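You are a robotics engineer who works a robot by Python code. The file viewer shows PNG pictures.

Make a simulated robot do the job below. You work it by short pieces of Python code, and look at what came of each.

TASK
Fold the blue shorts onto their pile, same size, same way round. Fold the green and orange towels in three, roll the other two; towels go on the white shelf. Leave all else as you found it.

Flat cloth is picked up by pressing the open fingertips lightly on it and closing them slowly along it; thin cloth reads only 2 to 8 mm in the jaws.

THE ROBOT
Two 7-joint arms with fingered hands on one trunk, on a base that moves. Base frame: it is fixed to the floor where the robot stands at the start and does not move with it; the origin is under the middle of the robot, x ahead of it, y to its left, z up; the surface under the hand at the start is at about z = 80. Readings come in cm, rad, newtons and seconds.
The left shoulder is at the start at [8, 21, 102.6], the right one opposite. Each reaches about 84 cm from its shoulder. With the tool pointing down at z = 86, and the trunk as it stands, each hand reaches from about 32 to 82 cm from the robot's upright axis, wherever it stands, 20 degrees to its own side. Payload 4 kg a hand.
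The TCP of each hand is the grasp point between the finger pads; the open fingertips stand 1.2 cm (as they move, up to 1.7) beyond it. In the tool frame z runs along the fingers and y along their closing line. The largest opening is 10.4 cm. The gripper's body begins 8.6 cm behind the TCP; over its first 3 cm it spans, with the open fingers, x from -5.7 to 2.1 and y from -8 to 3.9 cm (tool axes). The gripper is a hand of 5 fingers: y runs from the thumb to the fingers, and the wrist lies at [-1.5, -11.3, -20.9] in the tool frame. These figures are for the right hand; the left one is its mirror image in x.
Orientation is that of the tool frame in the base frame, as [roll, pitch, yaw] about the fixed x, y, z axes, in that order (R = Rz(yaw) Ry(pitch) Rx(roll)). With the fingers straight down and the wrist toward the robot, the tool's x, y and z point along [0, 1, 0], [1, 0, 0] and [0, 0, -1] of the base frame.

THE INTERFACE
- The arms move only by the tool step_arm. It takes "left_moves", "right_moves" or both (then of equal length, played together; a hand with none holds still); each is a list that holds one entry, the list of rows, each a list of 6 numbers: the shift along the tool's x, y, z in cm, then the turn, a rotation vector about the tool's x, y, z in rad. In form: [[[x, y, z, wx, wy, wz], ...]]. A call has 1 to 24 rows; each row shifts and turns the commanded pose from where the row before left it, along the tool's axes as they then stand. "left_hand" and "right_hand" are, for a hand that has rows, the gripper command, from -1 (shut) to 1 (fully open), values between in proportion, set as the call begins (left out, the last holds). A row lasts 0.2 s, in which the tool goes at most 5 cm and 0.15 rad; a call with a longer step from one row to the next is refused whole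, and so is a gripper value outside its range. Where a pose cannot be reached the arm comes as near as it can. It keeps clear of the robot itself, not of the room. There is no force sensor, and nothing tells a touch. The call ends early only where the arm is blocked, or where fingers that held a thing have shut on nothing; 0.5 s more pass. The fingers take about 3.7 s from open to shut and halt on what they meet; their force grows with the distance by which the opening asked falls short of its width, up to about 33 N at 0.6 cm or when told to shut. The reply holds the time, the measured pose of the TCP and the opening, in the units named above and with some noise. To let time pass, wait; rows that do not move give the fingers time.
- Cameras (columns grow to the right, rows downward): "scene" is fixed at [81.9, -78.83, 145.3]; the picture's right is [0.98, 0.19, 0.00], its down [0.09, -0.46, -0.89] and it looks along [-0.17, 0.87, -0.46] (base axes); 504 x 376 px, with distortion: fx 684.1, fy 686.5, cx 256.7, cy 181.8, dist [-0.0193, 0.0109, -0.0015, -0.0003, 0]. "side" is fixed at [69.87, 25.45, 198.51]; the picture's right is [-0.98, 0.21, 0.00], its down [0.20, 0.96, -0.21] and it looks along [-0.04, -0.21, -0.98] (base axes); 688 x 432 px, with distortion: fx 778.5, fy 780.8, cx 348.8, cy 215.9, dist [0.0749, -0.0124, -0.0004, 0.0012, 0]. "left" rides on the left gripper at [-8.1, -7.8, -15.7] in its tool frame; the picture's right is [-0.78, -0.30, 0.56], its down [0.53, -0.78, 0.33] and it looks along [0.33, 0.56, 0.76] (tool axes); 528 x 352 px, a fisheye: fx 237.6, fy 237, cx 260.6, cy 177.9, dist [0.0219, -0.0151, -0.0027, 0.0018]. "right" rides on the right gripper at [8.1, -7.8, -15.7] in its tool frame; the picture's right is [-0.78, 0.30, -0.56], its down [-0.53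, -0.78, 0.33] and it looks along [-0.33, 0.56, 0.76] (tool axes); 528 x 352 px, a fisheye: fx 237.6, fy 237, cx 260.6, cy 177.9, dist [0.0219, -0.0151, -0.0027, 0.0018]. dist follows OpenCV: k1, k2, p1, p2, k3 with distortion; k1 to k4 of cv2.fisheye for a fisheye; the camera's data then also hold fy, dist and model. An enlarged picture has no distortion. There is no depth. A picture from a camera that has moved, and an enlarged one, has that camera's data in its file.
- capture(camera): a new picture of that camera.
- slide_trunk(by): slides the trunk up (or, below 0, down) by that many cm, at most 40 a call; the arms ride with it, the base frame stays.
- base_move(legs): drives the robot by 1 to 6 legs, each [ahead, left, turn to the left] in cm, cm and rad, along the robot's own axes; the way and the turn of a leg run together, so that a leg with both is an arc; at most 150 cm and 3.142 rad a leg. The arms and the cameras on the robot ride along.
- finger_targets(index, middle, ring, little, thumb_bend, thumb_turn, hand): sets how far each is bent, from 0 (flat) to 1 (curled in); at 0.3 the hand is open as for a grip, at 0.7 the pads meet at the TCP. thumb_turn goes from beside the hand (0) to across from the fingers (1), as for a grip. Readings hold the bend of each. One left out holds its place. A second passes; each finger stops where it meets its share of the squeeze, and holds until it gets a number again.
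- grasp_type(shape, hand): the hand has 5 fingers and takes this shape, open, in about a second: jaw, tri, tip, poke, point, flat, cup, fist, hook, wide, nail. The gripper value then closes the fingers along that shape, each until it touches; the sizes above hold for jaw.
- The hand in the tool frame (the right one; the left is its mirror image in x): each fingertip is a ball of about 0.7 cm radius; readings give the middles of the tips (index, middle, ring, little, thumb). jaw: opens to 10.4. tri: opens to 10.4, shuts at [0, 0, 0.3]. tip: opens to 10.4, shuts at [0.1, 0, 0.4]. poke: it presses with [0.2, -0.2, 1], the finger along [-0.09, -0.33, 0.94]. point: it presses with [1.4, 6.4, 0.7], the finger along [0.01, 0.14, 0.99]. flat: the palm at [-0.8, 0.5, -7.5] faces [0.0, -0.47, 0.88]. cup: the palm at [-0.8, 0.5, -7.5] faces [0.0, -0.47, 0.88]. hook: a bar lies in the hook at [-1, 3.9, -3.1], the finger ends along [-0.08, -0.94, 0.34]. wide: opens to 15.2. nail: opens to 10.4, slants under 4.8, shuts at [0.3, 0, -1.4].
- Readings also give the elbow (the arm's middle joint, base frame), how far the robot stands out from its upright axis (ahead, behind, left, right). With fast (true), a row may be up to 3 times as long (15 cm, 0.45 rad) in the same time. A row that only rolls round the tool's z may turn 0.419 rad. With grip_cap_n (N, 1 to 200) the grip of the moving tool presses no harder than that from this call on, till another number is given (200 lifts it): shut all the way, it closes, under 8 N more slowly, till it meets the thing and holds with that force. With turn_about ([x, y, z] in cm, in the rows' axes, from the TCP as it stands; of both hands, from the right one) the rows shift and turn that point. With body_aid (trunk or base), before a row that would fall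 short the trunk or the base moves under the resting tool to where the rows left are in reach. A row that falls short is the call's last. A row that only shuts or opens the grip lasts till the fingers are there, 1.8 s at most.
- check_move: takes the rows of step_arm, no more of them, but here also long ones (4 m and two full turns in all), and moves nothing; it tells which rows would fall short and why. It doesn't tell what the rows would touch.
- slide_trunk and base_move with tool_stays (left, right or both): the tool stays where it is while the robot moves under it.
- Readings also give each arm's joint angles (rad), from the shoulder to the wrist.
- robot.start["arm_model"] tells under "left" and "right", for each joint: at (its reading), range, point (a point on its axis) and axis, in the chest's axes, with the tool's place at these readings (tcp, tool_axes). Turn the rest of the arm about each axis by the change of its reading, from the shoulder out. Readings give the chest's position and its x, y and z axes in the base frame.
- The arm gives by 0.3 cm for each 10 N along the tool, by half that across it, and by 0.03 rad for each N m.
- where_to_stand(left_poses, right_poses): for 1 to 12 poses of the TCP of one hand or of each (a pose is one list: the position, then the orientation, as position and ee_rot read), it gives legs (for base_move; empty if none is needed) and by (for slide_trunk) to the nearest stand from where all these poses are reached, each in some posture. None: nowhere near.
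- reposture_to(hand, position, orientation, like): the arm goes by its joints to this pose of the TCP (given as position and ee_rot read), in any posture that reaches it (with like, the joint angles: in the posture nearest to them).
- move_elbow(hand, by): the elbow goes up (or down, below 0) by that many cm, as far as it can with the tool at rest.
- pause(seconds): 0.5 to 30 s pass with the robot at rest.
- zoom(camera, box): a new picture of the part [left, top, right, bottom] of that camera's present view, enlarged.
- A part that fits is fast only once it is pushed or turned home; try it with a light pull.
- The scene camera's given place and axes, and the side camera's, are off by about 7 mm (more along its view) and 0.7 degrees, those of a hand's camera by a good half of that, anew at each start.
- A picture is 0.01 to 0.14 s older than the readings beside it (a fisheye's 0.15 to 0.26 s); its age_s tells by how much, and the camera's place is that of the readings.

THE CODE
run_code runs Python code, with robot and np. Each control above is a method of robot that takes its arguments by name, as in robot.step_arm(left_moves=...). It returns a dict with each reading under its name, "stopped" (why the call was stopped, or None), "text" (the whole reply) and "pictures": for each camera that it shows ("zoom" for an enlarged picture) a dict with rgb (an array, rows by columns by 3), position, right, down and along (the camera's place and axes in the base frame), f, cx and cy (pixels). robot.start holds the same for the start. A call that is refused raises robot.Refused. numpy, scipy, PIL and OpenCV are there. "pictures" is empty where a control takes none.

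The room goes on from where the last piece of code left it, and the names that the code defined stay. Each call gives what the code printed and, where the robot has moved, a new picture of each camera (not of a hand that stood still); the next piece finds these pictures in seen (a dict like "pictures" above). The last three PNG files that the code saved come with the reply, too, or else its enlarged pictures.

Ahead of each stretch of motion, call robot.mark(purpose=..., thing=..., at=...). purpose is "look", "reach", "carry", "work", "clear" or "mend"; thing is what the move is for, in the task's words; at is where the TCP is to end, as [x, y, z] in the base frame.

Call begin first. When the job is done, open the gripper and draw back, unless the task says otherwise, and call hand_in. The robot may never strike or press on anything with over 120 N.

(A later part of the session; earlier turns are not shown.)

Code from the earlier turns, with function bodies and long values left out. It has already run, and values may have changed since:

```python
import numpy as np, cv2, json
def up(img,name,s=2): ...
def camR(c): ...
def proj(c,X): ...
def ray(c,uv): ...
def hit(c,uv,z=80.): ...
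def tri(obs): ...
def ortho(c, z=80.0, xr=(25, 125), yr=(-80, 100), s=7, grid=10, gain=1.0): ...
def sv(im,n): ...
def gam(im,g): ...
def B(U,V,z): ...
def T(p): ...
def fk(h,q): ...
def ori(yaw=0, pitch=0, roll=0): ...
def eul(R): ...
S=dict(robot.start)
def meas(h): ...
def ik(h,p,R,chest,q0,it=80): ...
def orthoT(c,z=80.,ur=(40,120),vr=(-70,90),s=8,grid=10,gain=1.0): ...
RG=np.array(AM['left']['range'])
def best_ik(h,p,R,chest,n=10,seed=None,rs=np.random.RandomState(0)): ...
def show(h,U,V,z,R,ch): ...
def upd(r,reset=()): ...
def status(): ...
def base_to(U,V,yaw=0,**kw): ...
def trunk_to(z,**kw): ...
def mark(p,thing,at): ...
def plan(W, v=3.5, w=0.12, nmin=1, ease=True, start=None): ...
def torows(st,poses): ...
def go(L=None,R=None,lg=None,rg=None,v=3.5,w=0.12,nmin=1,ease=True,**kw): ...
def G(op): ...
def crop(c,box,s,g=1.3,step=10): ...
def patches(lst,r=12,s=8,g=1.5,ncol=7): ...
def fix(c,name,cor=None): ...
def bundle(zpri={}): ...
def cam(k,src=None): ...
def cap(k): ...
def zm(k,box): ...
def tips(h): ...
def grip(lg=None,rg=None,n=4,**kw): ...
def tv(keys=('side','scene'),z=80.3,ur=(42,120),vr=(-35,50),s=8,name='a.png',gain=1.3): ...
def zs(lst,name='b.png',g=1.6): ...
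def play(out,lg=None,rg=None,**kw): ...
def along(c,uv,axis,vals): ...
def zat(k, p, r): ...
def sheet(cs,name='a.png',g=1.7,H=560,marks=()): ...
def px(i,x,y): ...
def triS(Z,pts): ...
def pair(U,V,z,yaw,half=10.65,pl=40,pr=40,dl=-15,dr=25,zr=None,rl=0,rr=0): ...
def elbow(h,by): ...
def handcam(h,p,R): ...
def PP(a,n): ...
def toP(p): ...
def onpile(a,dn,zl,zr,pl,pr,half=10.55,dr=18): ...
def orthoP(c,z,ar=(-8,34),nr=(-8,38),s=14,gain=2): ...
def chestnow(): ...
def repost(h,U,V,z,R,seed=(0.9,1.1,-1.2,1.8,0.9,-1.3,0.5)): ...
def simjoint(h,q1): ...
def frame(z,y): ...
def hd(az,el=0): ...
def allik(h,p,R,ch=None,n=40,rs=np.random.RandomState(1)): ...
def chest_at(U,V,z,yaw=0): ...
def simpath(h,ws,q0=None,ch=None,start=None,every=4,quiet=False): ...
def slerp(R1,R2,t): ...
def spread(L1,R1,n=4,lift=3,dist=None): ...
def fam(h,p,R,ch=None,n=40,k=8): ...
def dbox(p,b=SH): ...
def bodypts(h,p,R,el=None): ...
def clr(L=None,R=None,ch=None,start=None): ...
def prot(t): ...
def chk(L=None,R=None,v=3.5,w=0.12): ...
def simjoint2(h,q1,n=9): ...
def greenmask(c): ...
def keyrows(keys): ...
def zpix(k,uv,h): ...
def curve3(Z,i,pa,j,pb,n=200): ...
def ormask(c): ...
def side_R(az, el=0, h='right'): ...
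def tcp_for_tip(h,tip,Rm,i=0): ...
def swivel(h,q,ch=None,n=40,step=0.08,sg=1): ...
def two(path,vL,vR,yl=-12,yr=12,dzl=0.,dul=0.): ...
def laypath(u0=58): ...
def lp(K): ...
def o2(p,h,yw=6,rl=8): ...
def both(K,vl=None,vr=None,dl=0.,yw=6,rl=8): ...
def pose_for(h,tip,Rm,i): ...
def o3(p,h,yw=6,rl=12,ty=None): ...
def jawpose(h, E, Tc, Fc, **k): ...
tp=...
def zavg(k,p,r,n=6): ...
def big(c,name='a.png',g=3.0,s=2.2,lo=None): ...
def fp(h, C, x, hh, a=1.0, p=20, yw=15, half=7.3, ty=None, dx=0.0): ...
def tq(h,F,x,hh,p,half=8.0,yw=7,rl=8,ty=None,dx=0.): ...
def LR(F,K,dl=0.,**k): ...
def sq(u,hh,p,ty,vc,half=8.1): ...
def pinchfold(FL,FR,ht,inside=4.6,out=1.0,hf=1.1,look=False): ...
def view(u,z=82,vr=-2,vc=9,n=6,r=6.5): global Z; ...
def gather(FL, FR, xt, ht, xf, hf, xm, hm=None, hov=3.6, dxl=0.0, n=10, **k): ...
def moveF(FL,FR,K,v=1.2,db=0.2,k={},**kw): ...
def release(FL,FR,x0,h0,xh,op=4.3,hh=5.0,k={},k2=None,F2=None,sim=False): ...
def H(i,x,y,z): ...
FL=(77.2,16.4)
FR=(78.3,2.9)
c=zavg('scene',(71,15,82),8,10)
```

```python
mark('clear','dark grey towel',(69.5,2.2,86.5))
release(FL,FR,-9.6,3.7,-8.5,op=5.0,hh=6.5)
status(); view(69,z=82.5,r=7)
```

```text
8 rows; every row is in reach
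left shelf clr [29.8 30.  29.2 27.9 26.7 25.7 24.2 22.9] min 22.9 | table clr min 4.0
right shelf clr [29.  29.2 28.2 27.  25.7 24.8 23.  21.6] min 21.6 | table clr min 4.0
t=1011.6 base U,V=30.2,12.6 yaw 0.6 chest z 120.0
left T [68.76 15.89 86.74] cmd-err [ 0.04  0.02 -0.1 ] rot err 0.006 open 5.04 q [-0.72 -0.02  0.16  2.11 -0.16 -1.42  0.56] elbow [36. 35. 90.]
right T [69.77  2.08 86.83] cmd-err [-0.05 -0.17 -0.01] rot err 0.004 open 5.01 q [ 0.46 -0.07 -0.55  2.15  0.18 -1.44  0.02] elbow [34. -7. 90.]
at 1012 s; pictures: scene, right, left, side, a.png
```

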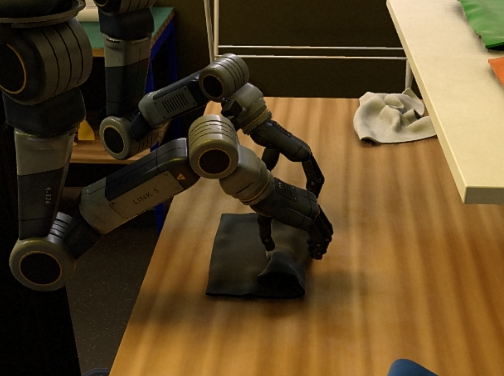

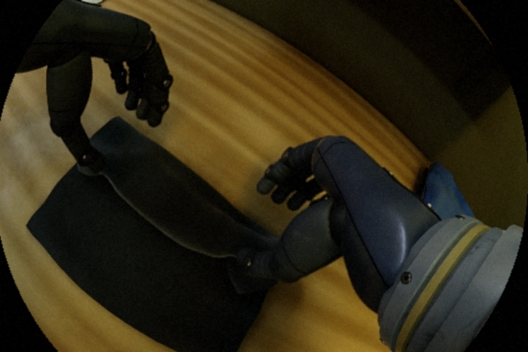

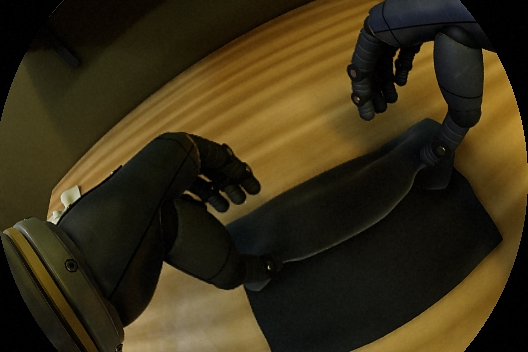

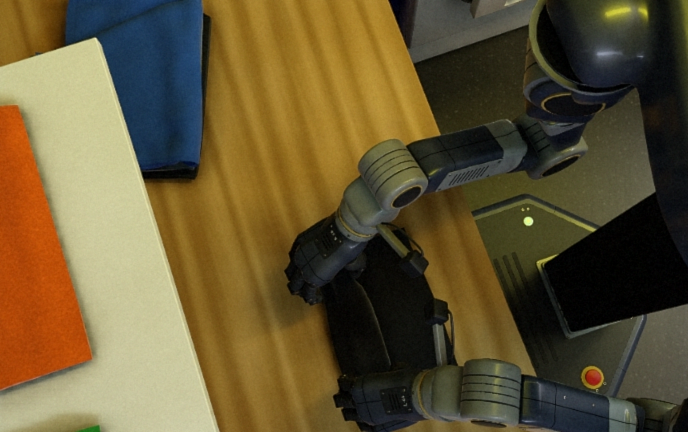

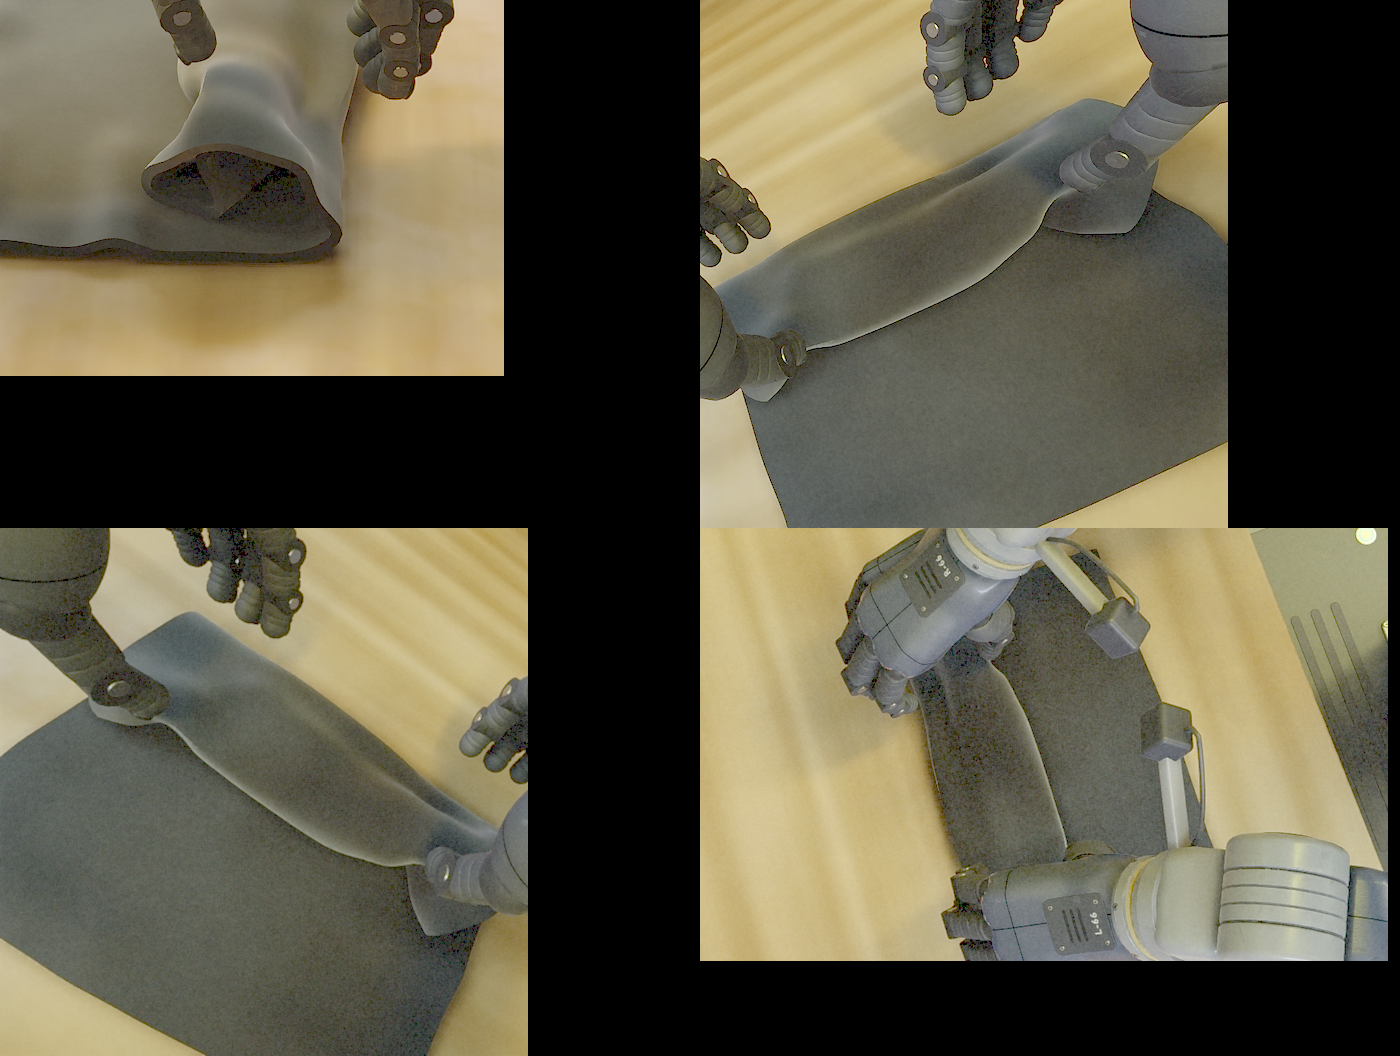

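```python
c=zavg('scene',(69,-2.5,82.5),5,14)
big(c,'b.png',g=3.5,lo=0.0)
tv(('side','left','right','scene'),z=81.7,ur=(52,82),vr=(-8,26),s=16,gain=2.5)
```

```text
at 1012 s; pictures: b.png, a.png
```

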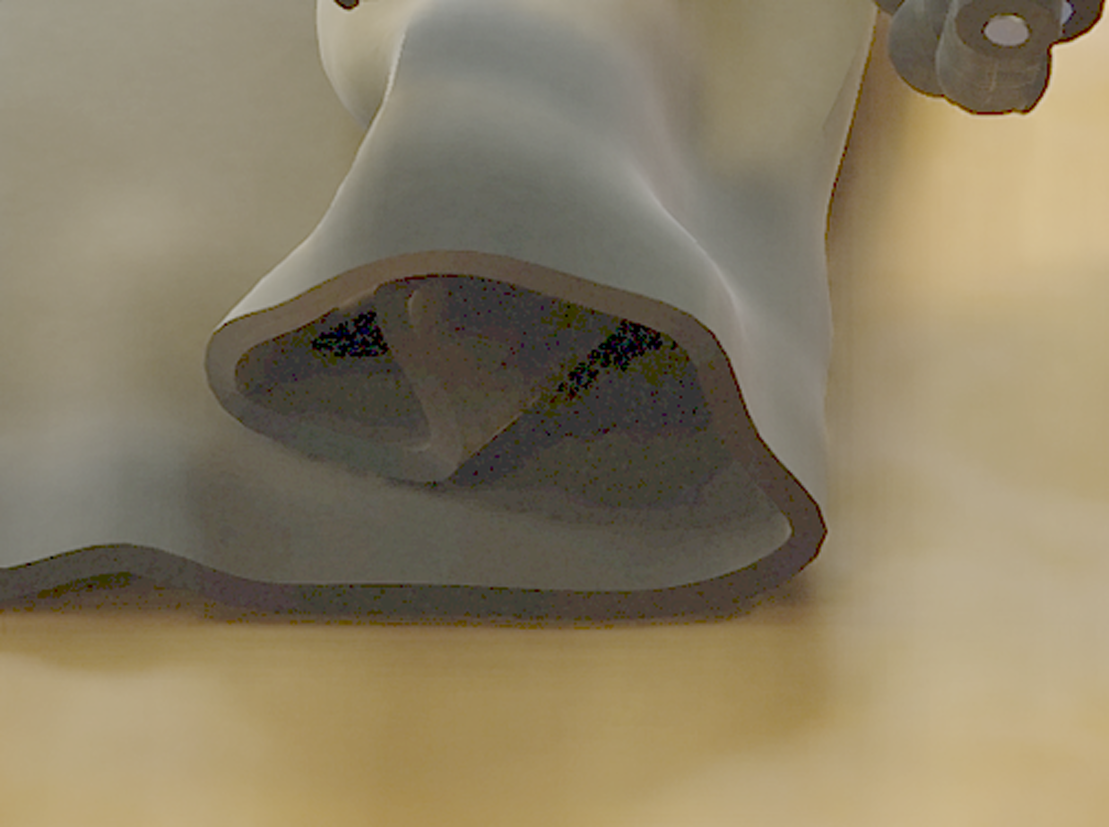

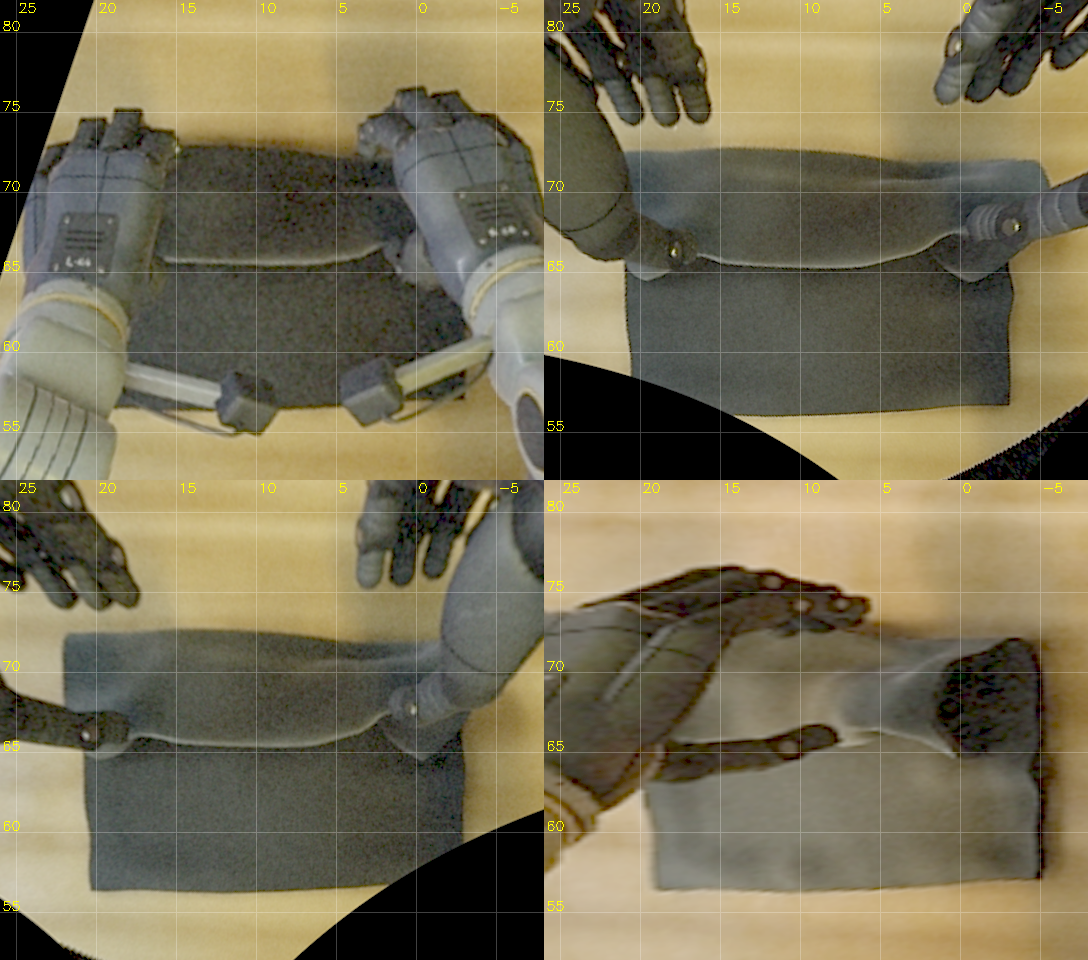

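```python
TY=1
def flipws(h,F):
    return [jawpose(h,F,(-4.5,1.8),(1.0,1.1))[0]]+[tp(h,F,*a) for a in [(-2.2,3.0,8),(-4.0,4.8,20),(-5.6,5.2,28),(-6.6,4.3,32),(-8.2,3.9,37),(-9.6,3.7,40)]]+[tp(h,F,-12,4.8,30),tp(h,F,-8,6.5,0)]
for bu,cz in [(30.2,120),(24,120),(21,120),(24,116),(21,116),(21,112)]:
    for h,F in (('left',(72.3,15.9)),('right',(72.0,2.3))):
        ws=flipws(h,F)+flipws(h,(F[0]-6,F[1]))
        ch=chest_at(bu,12.6,cz)
        q=np.array(S[h+'_joint angles']); out=plan({h:ws})[h]; q6=[];mm=9;el=[];me=0;dq=0
        for i,(p,R_) in enumerate(out):
            qn,e,pts=ik(h,p,R_,ch,q,40); 
            if i>0: dq=max(dq,abs(qn-q).max())
            q=qn; q6.append(q[5]); mm=min(mm,np.minimum(q-RG[:,0],RG[:,1]-q).min()); el.append(T(pts[3])); me=max(me,e)
        el=np.array(el)
        print(bu,cz,h,'max q6 %.2f margin %.2f err %.1f dq %.2f'%(max(q6),mm,me,dq),'elbow min z %.0f maxU %.0f'%(el[:,2].min(),el[:,0].max()),'V',el[:,1].min().round(),el[:,1].max().round())
```

```text
30.2 120 left max q6 -0.76 margin 0.21 err 0.0 dq 0.39 elbow min z 90 maxU 37 V 34.0 47.0
30.2 120 right max q6 0.45 margin 0.02 err 4.4 dq 0.42 elbow min z 90 maxU 35 V -18.0 6.0
24 120 left max q6 -0.68 margin 0.30 err 0.0 dq 0.44 elbow min z 90 maxU 36 V 30.0 46.0
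24 120 right max q6 0.16 margin 0.17 err 0.0 dq 0.42 elbow min z 90 maxU 36 V -13.0 6.0
21 120 left max q6 -0.63 margin 0.35 err 0.0 dq 0.46 elbow min z 90 maxU 35 V 29.0 45.0
21 120 right max q6 0.02 margin 0.26 err 0.0 dq 0.37 elbow min z 90 maxU 36 V -12.0 4.0
24 116 left max q6 -0.76 margin 0.20 err 0.0 dq 0.41 elbow min z 86 maxU 37 V 29.0 47.0
24 116 right max q6 0.03 margin 0.09 err 0.0 dq 0.39 elbow min z 86 maxU 38 V -12.0 5.0
21 116 left max q6 -0.70 margin 0.25 err 0.0 dq 0.41 elbow min z 86 maxU 37 V 28.0 46.0
21 116 right max q6 -0.12 margin 0.14 err 0.0 dq 0.35 elbow min z 86 maxU 38 V -13.0 3.0
21 112 left max q6 -0.79 margin 0.17 err 0.0 dq 0.37 elbow min z 82 maxU 39 V 27.0 46.0
21 112 right max q6 -0.24 margin 0.04 err 0.0 dq 0.40 elbow min z 82 maxU 40 V -15.0 2.0
at 1012 s; pictures: none, as the robot has not moved
```

```python
mark('reach','dark grey towel',(70.3,2.3,81.8))
base_to(21.5,12,0,tool_stays='both'); status()
FL=(72.3,15.9); FR=(72.0,2.6)
if pinchfold(FL,FR,2.0,inside=4.3,hf=1.2):
    moveF(FL,FR,[(-2.2,3.0,8),(-4.0,4.7,19),(-5.6,5.1,27)])
status(); view(66,z=82.5,r=7)
```

```text
t=1014.2 base U,V=21.3,12.2 yaw -0.5 chest z 120.0
left T [68.83 15.93 86.69] cmd-err [0. 0. 0.] rot err 0.000 open 5.04 q [-0.59  0.23  0.24  1.86 -0.08 -1.39  0.36] elbow [33. 30. 90.]
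right T [69.87  2.09 86.78] cmd-err [0. 0. 0.] rot err 0.000 open 5.01 q [ 0.38  0.27 -0.56  1.85  0.29 -1.4   0.17] elbow [ 35. -12.  91.]
4 rows; every row is in reach
left shelf clr [22.2 21.3 20.4 20.4] min 20.4 | table clr min 2.9
right shelf clr [21.4 21.1 20.6 20.7] min 20.6 | table clr min 3.0
[[73.46 16.58 81.04]
 [67.85 16.21 82.12]] [[73.09  1.88 81.19]
 [67.47  2.06 82.19]] 4.09 4.06
open 0.0 0.0
7 rows; every row is in reach
left shelf clr [21.6 23.9 25.1 25.8 26.3 27.3 28. ] min 21.6 | table clr min 3.2
right shelf clr [21.8 24.  25.2 26.  26.5 27.5 28.2] min 21.8 | table clr min 3.2
t=1020.8 base U,V=21.3,12.2 yaw -0.5 chest z 120.0
left T [66.69 16.02 85.18] cmd-err [-0.01  0.01  0.08] rot err 0.003 open 0.0 q [-0.66 -0.2   0.09  1.94 -0.53 -0.72  0.84] elbow [23. 38. 91.]
right T [66.34  2.35 85.19] cmd-err [-0.06  0.05  0.09] rot err 0.001 open 0.0 q [ 0.38 -0.35 -0.46  2.01  0.15 -0.6  -0.1 ] elbow [18. -5. 92.]
at 1021 s; pictures: scene, right, left, side, a.png
```

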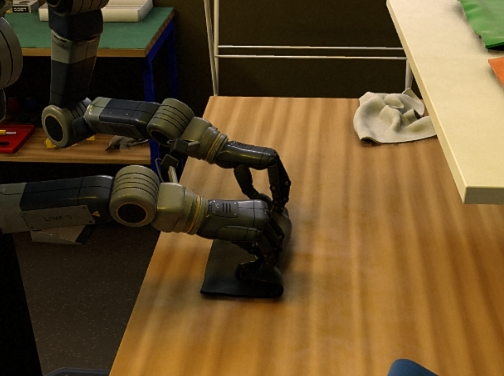

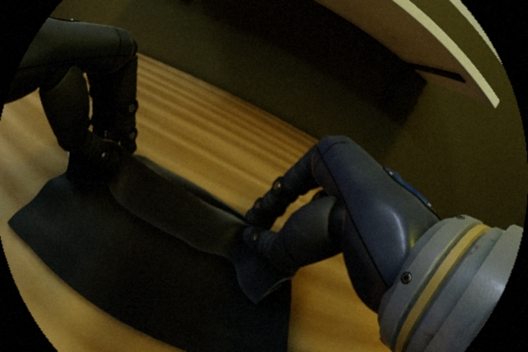

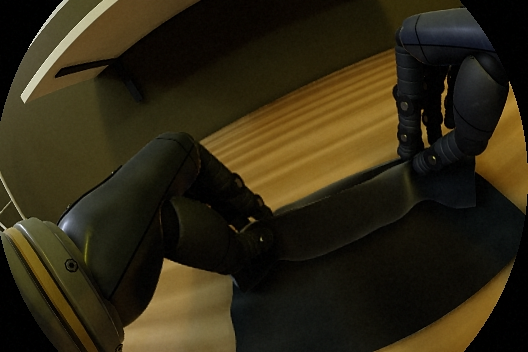

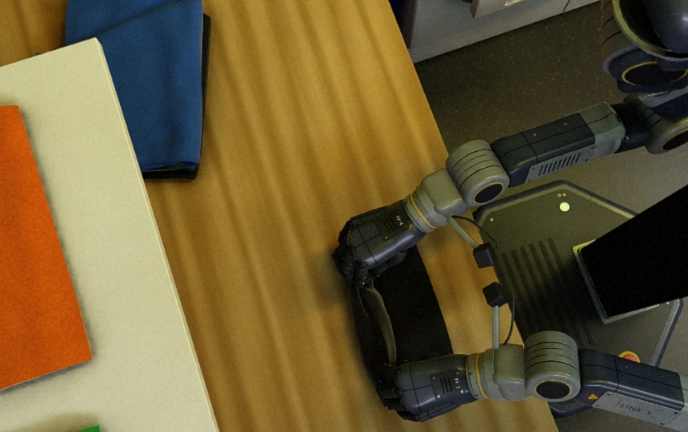

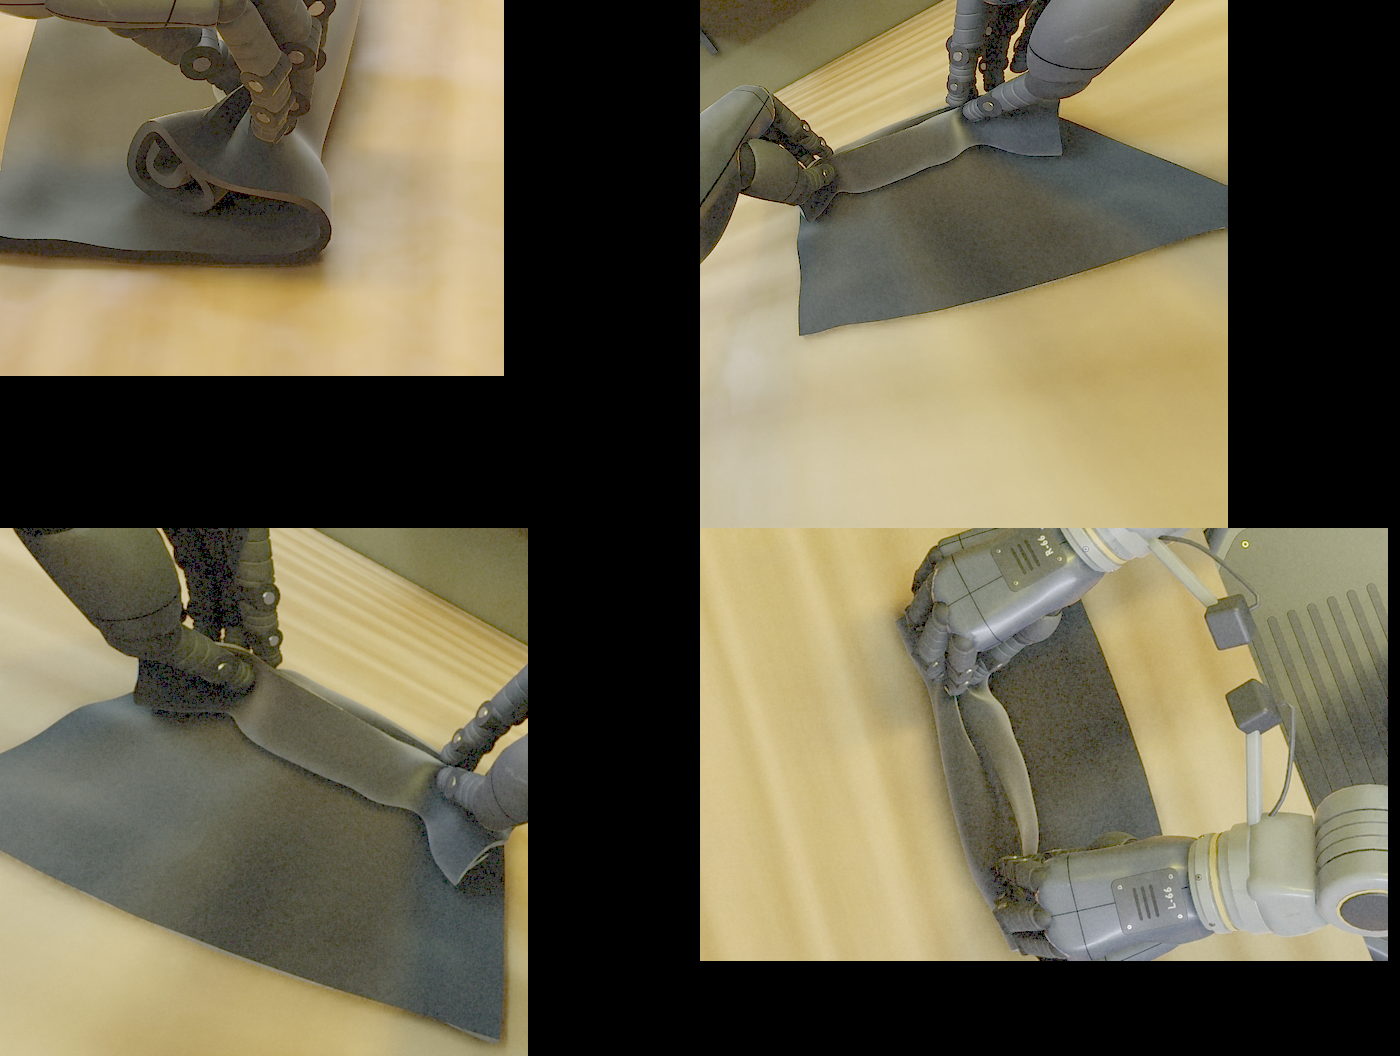

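```python
moveF(FL,FR,[(-6.5,4.2,31),(-8.0,3.8,35),(-9.2,3.7,38)])
view(63,z=82.5,r=7)
```

```text
4 rows; every row is in reach
left shelf clr [28.8 30.3 31.7 32.3] min 28.8 | table clr min 3.6
right shelf clr [29.  30.5 31.8 32.5] min 29.0 | table clr min 3.6
at 1022 s; pictures: scene, right, left, side, a.png
```

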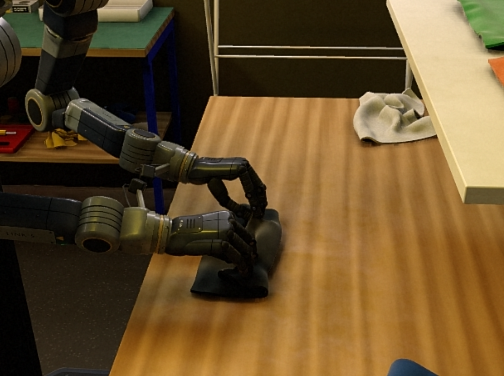

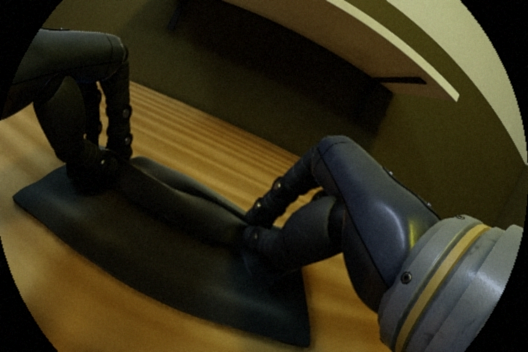

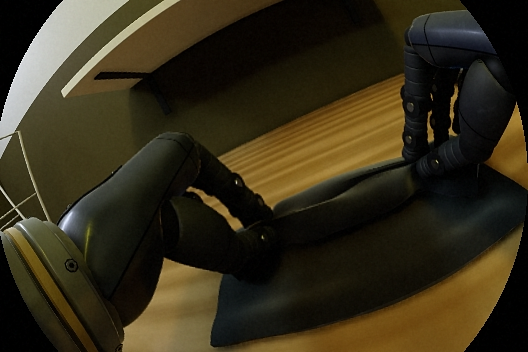

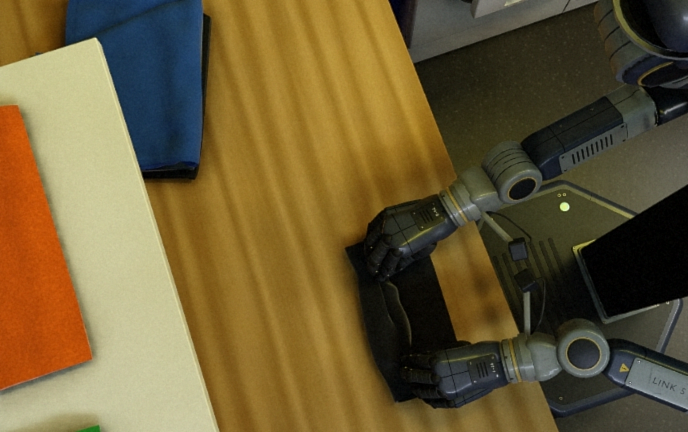

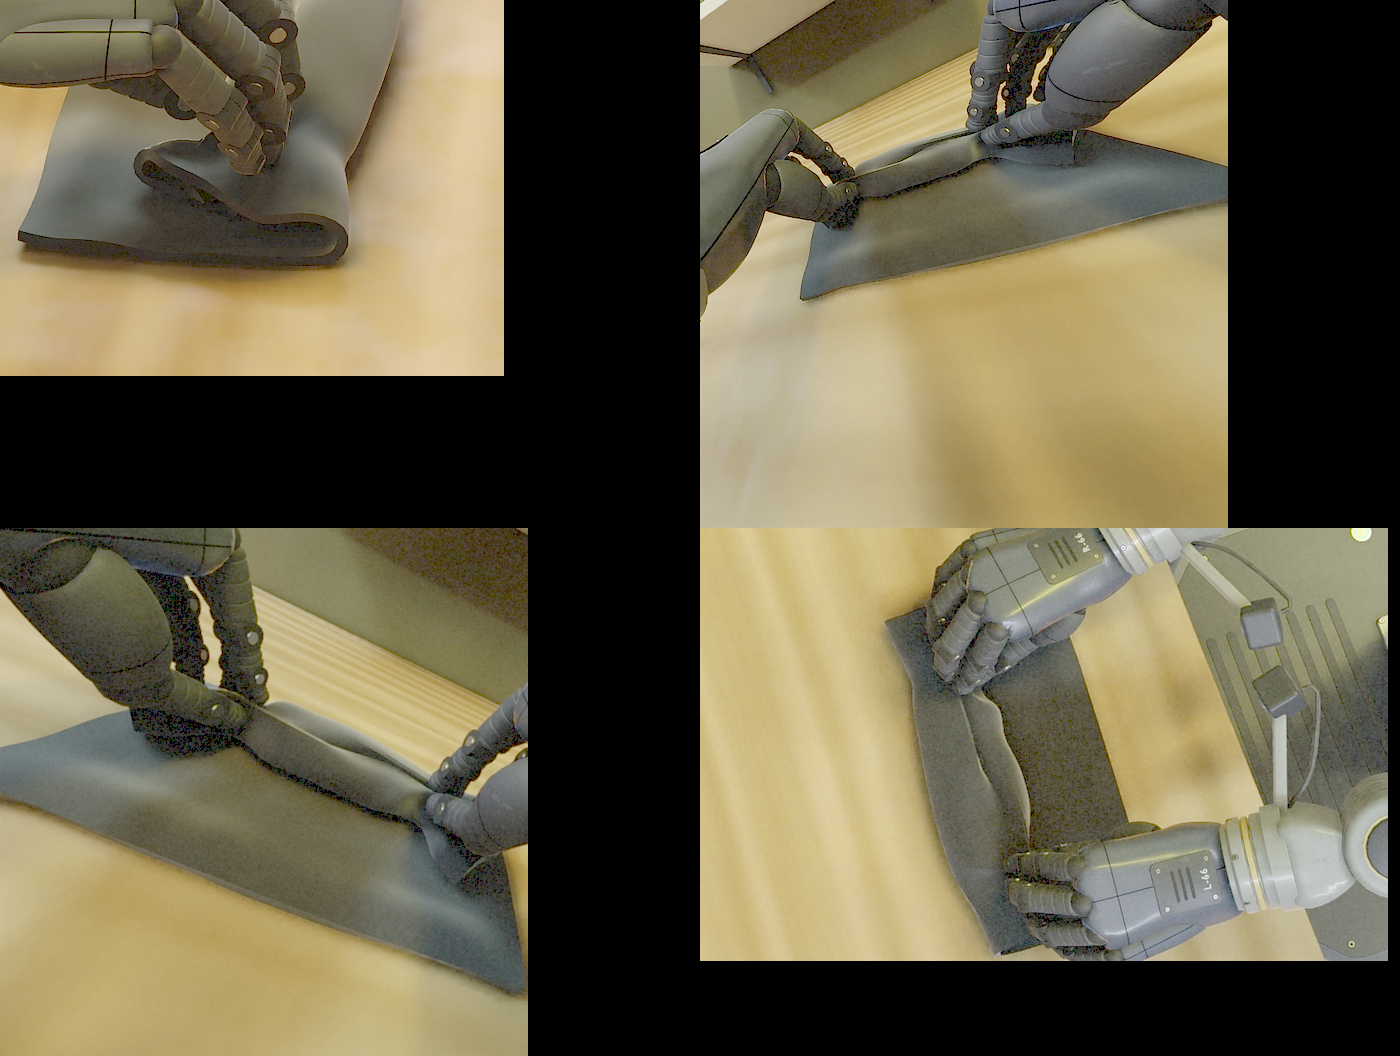

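```python
mark('clear','dark grey towel',(64,2.3,86.5))
release(FL,FR,-9.2,3.7,-7.8,op=5.0,hh=6.5)
status(); view(62,z=82.5,r=7)
tv(('side','left','right','scene'),z=81.7,ur=(48,76),vr=(-8,26),s=16,gain=2.5,name='b.png')
```

```text
8 rows; every row is in reach
left shelf clr [32.9 33.2 32.5 31.4 30.2 29.2 27.4 26.1] min 26.1 | table clr min 4.0
right shelf clr [33.1 33.4 32.7 31.6 30.4 29.4 27.6 26.3] min 26.3 | table clr min 4.0
t=1025.1 base U,V=21.3,12.2 yaw -0.5 chest z 120.0
left T [64.48 15.88 86.9 ] cmd-err [-0.02  0.06  0.06] rot err 0.003 open 5.04 q [-0.54  0.11  0.14  2.   -0.05 -1.42  0.39] elbow [30. 32. 90.]
right T [64.18  2.45 86.91] cmd-err [-0.03  0.05  0.07] rot err 0.004 open 5.01 q [ 0.47  0.06 -0.67  2.06  0.15 -1.42  0.19] elbow [ 29. -10.  90.]
at 1025 s; pictures: scene, right, left, side, a.png, b.png
```

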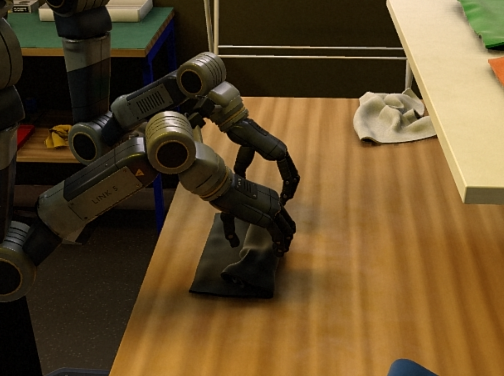

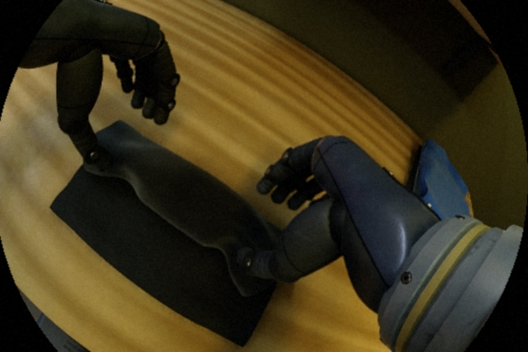

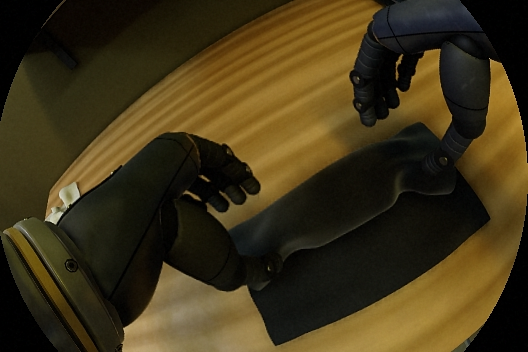

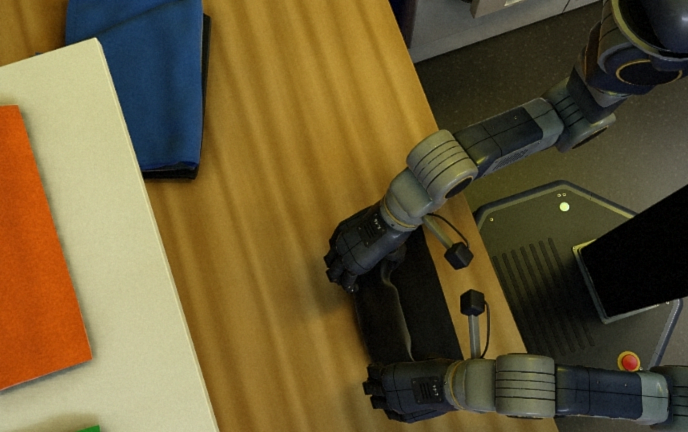

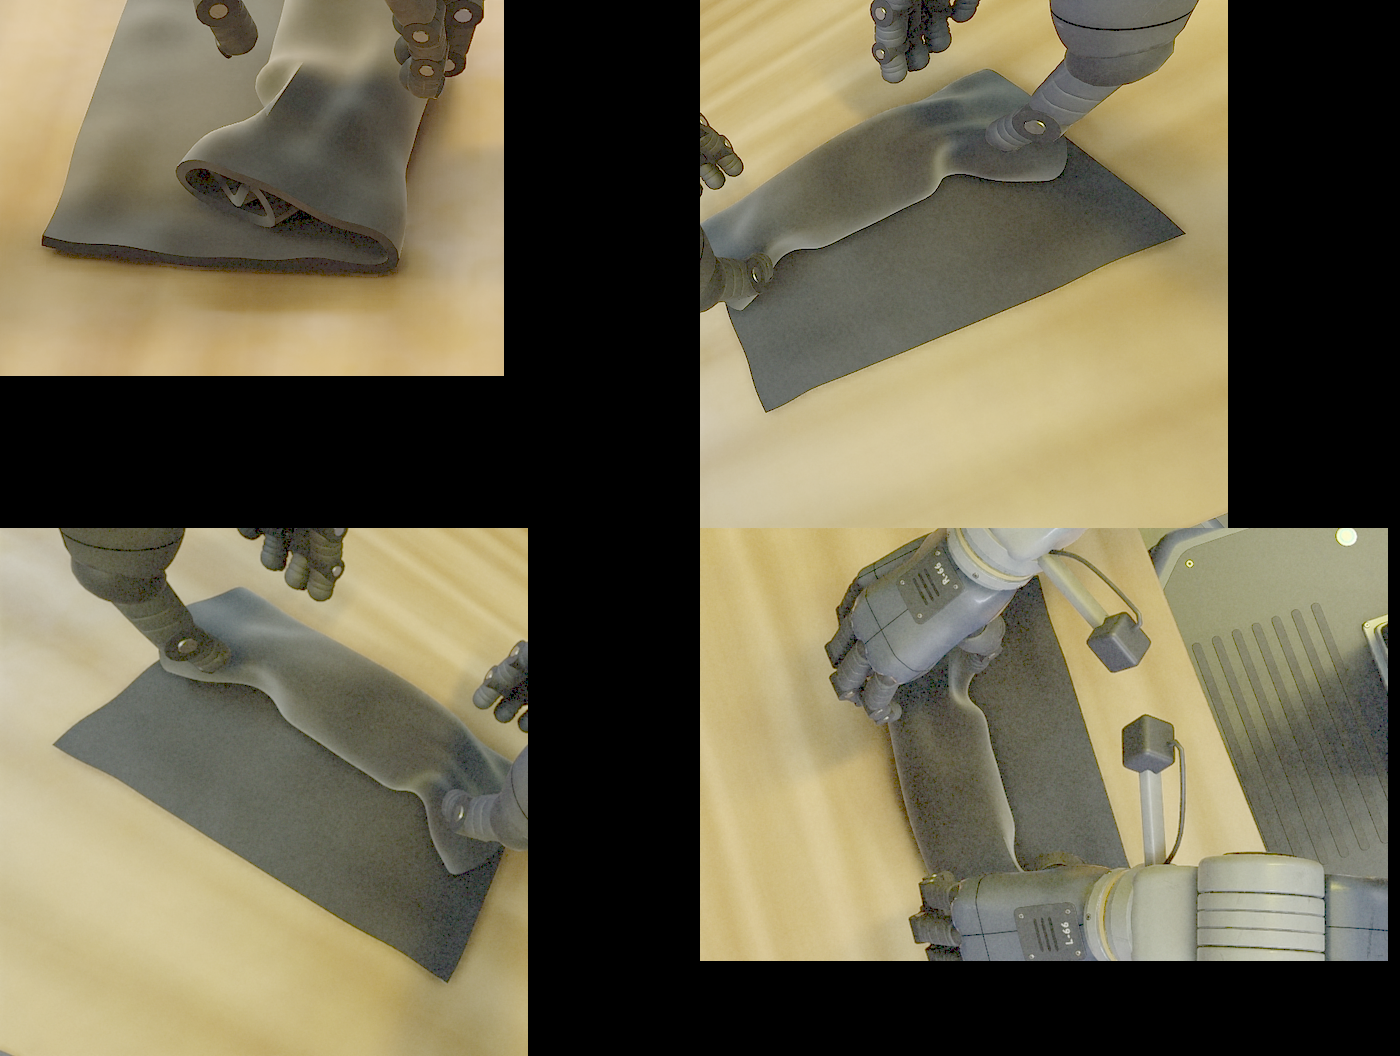

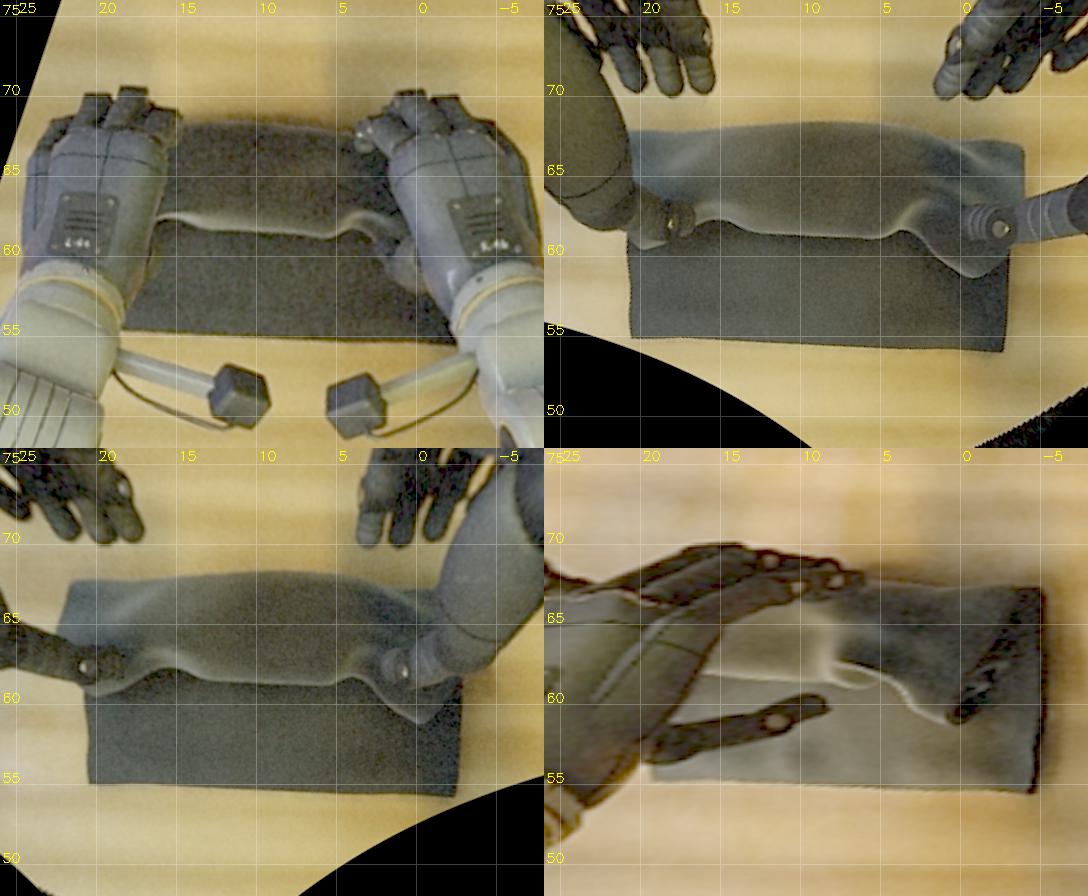

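```python
TY=-1
FL=(67.8,16.0); FR=(67.4,2.0)
if pinchfold(FL,FR,1.55,inside=3.2,hf=1.15):
    moveF(FL,FR,[(-1.8,3.2,6),(-3.4,5.7,15),(-5.8,6.9,24)])
status(); view(62,z=83,r=7)
```

```text
4 rows; every row is in reach
left shelf clr [25.5 25.2 25.5 25.3] min 25.2 | table clr min 2.9
right shelf clr [25.8 25.6 26.2 26.2] min 25.6 | table clr min 3.0
[[68.92 16.78 81.31]
 [64.5  16.29 82.03]] [[68.49  1.17 81.2 ]
 [64.02  1.84 81.88]] 2.69 3.11
open 0.0 0.0
6 rows; every row is in reach
left shelf clr [26.5 27.5 27.9 28.2 29.3 30.1] min 26.5 | table clr min 3.3
right shelf clr [27.3 27.9 28.2 28.5 29.6 30.5] min 27.3 | table clr min 3.4
t=1032.3 base U,V=21.3,12.2 yaw -0.5 chest z 120.0
left T [61.96 16.41 87.01] cmd-err [-0.05  0.11  0.11] rot err 0.003 open 0.0 q [-0.64 -0.31  0.02  2.12 -0.47 -0.82  0.77] elbow [21. 40. 92.]
right T [61.54  1.98 87.02] cmd-err [-0.05  0.08  0.12] rot err 0.004 open 0.0 q [ 0.45 -0.54 -0.5   2.19  0.12 -0.67 -0.18] elbow [14. -2. 95.]
at 1032 s; pictures: scene, right, left, side, a.png
```

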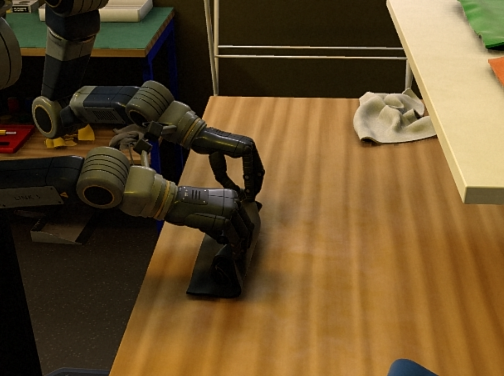

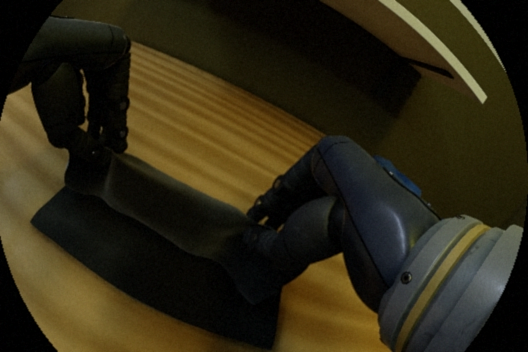

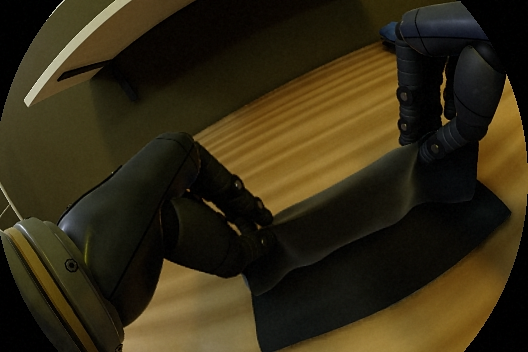

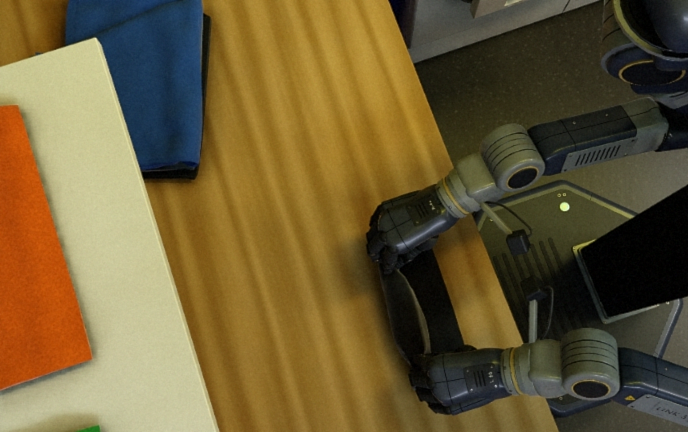

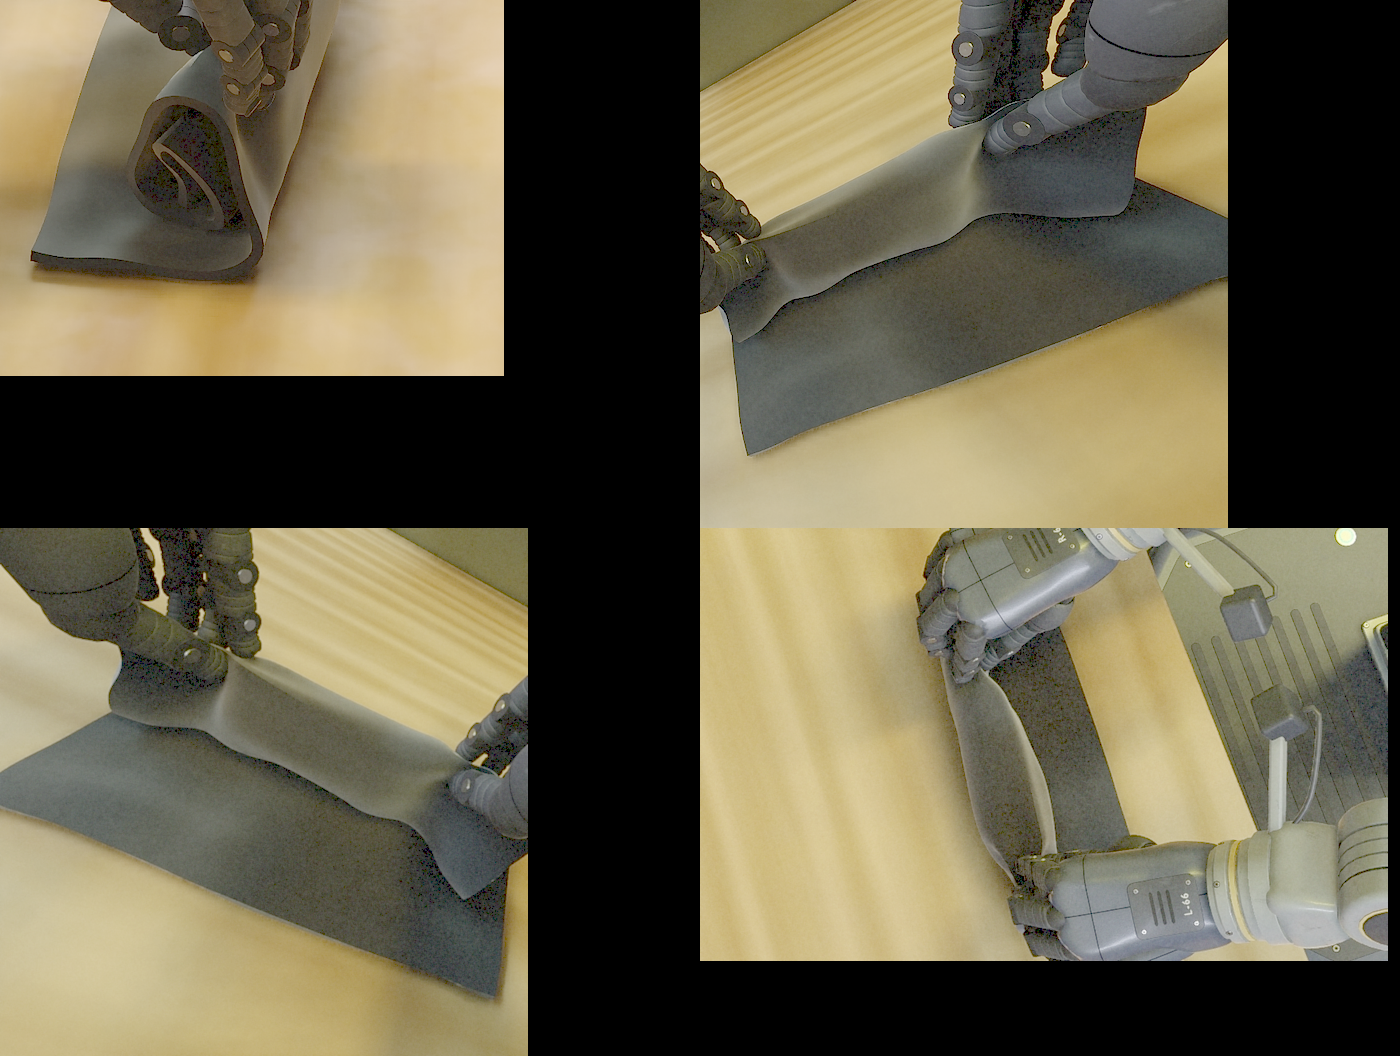

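```python
moveF(FL,FR,[(-8.6,6.4,30),(-10.8,5.0,36),(-12.0,3.3,41)])
status(); view(58,z=82.5,r=6)
```

```text
4 rows; every row is in reach
left shelf clr [31.5 34.2 36.9 38.3] min 31.5 | table clr min 2.9
right shelf clr [31.8 34.5 37.2 38.6] min 31.8 | table clr min 2.9
t=1034.4 base U,V=21.3,12.2 yaw -0.5 chest z 120.0
left T [55.72 16.45 83.52] cmd-err [-0.09  0.04  0.22] rot err 0.006 open 0.0 q [-0.54 -0.62 -0.28  1.92 -1.74 -0.63  1.94] elbow [13. 44. 97.]
right T [55.26  2.06 83.42] cmd-err [-0.14  0.05  0.12] rot err 0.004 open 0.0 q [-0.03 -0.83 -0.22  1.98  0.33  0.23 -0.27] elbow [  6. -10. 101.]
at 1035 s; pictures: scene, right, left, side, a.png
```

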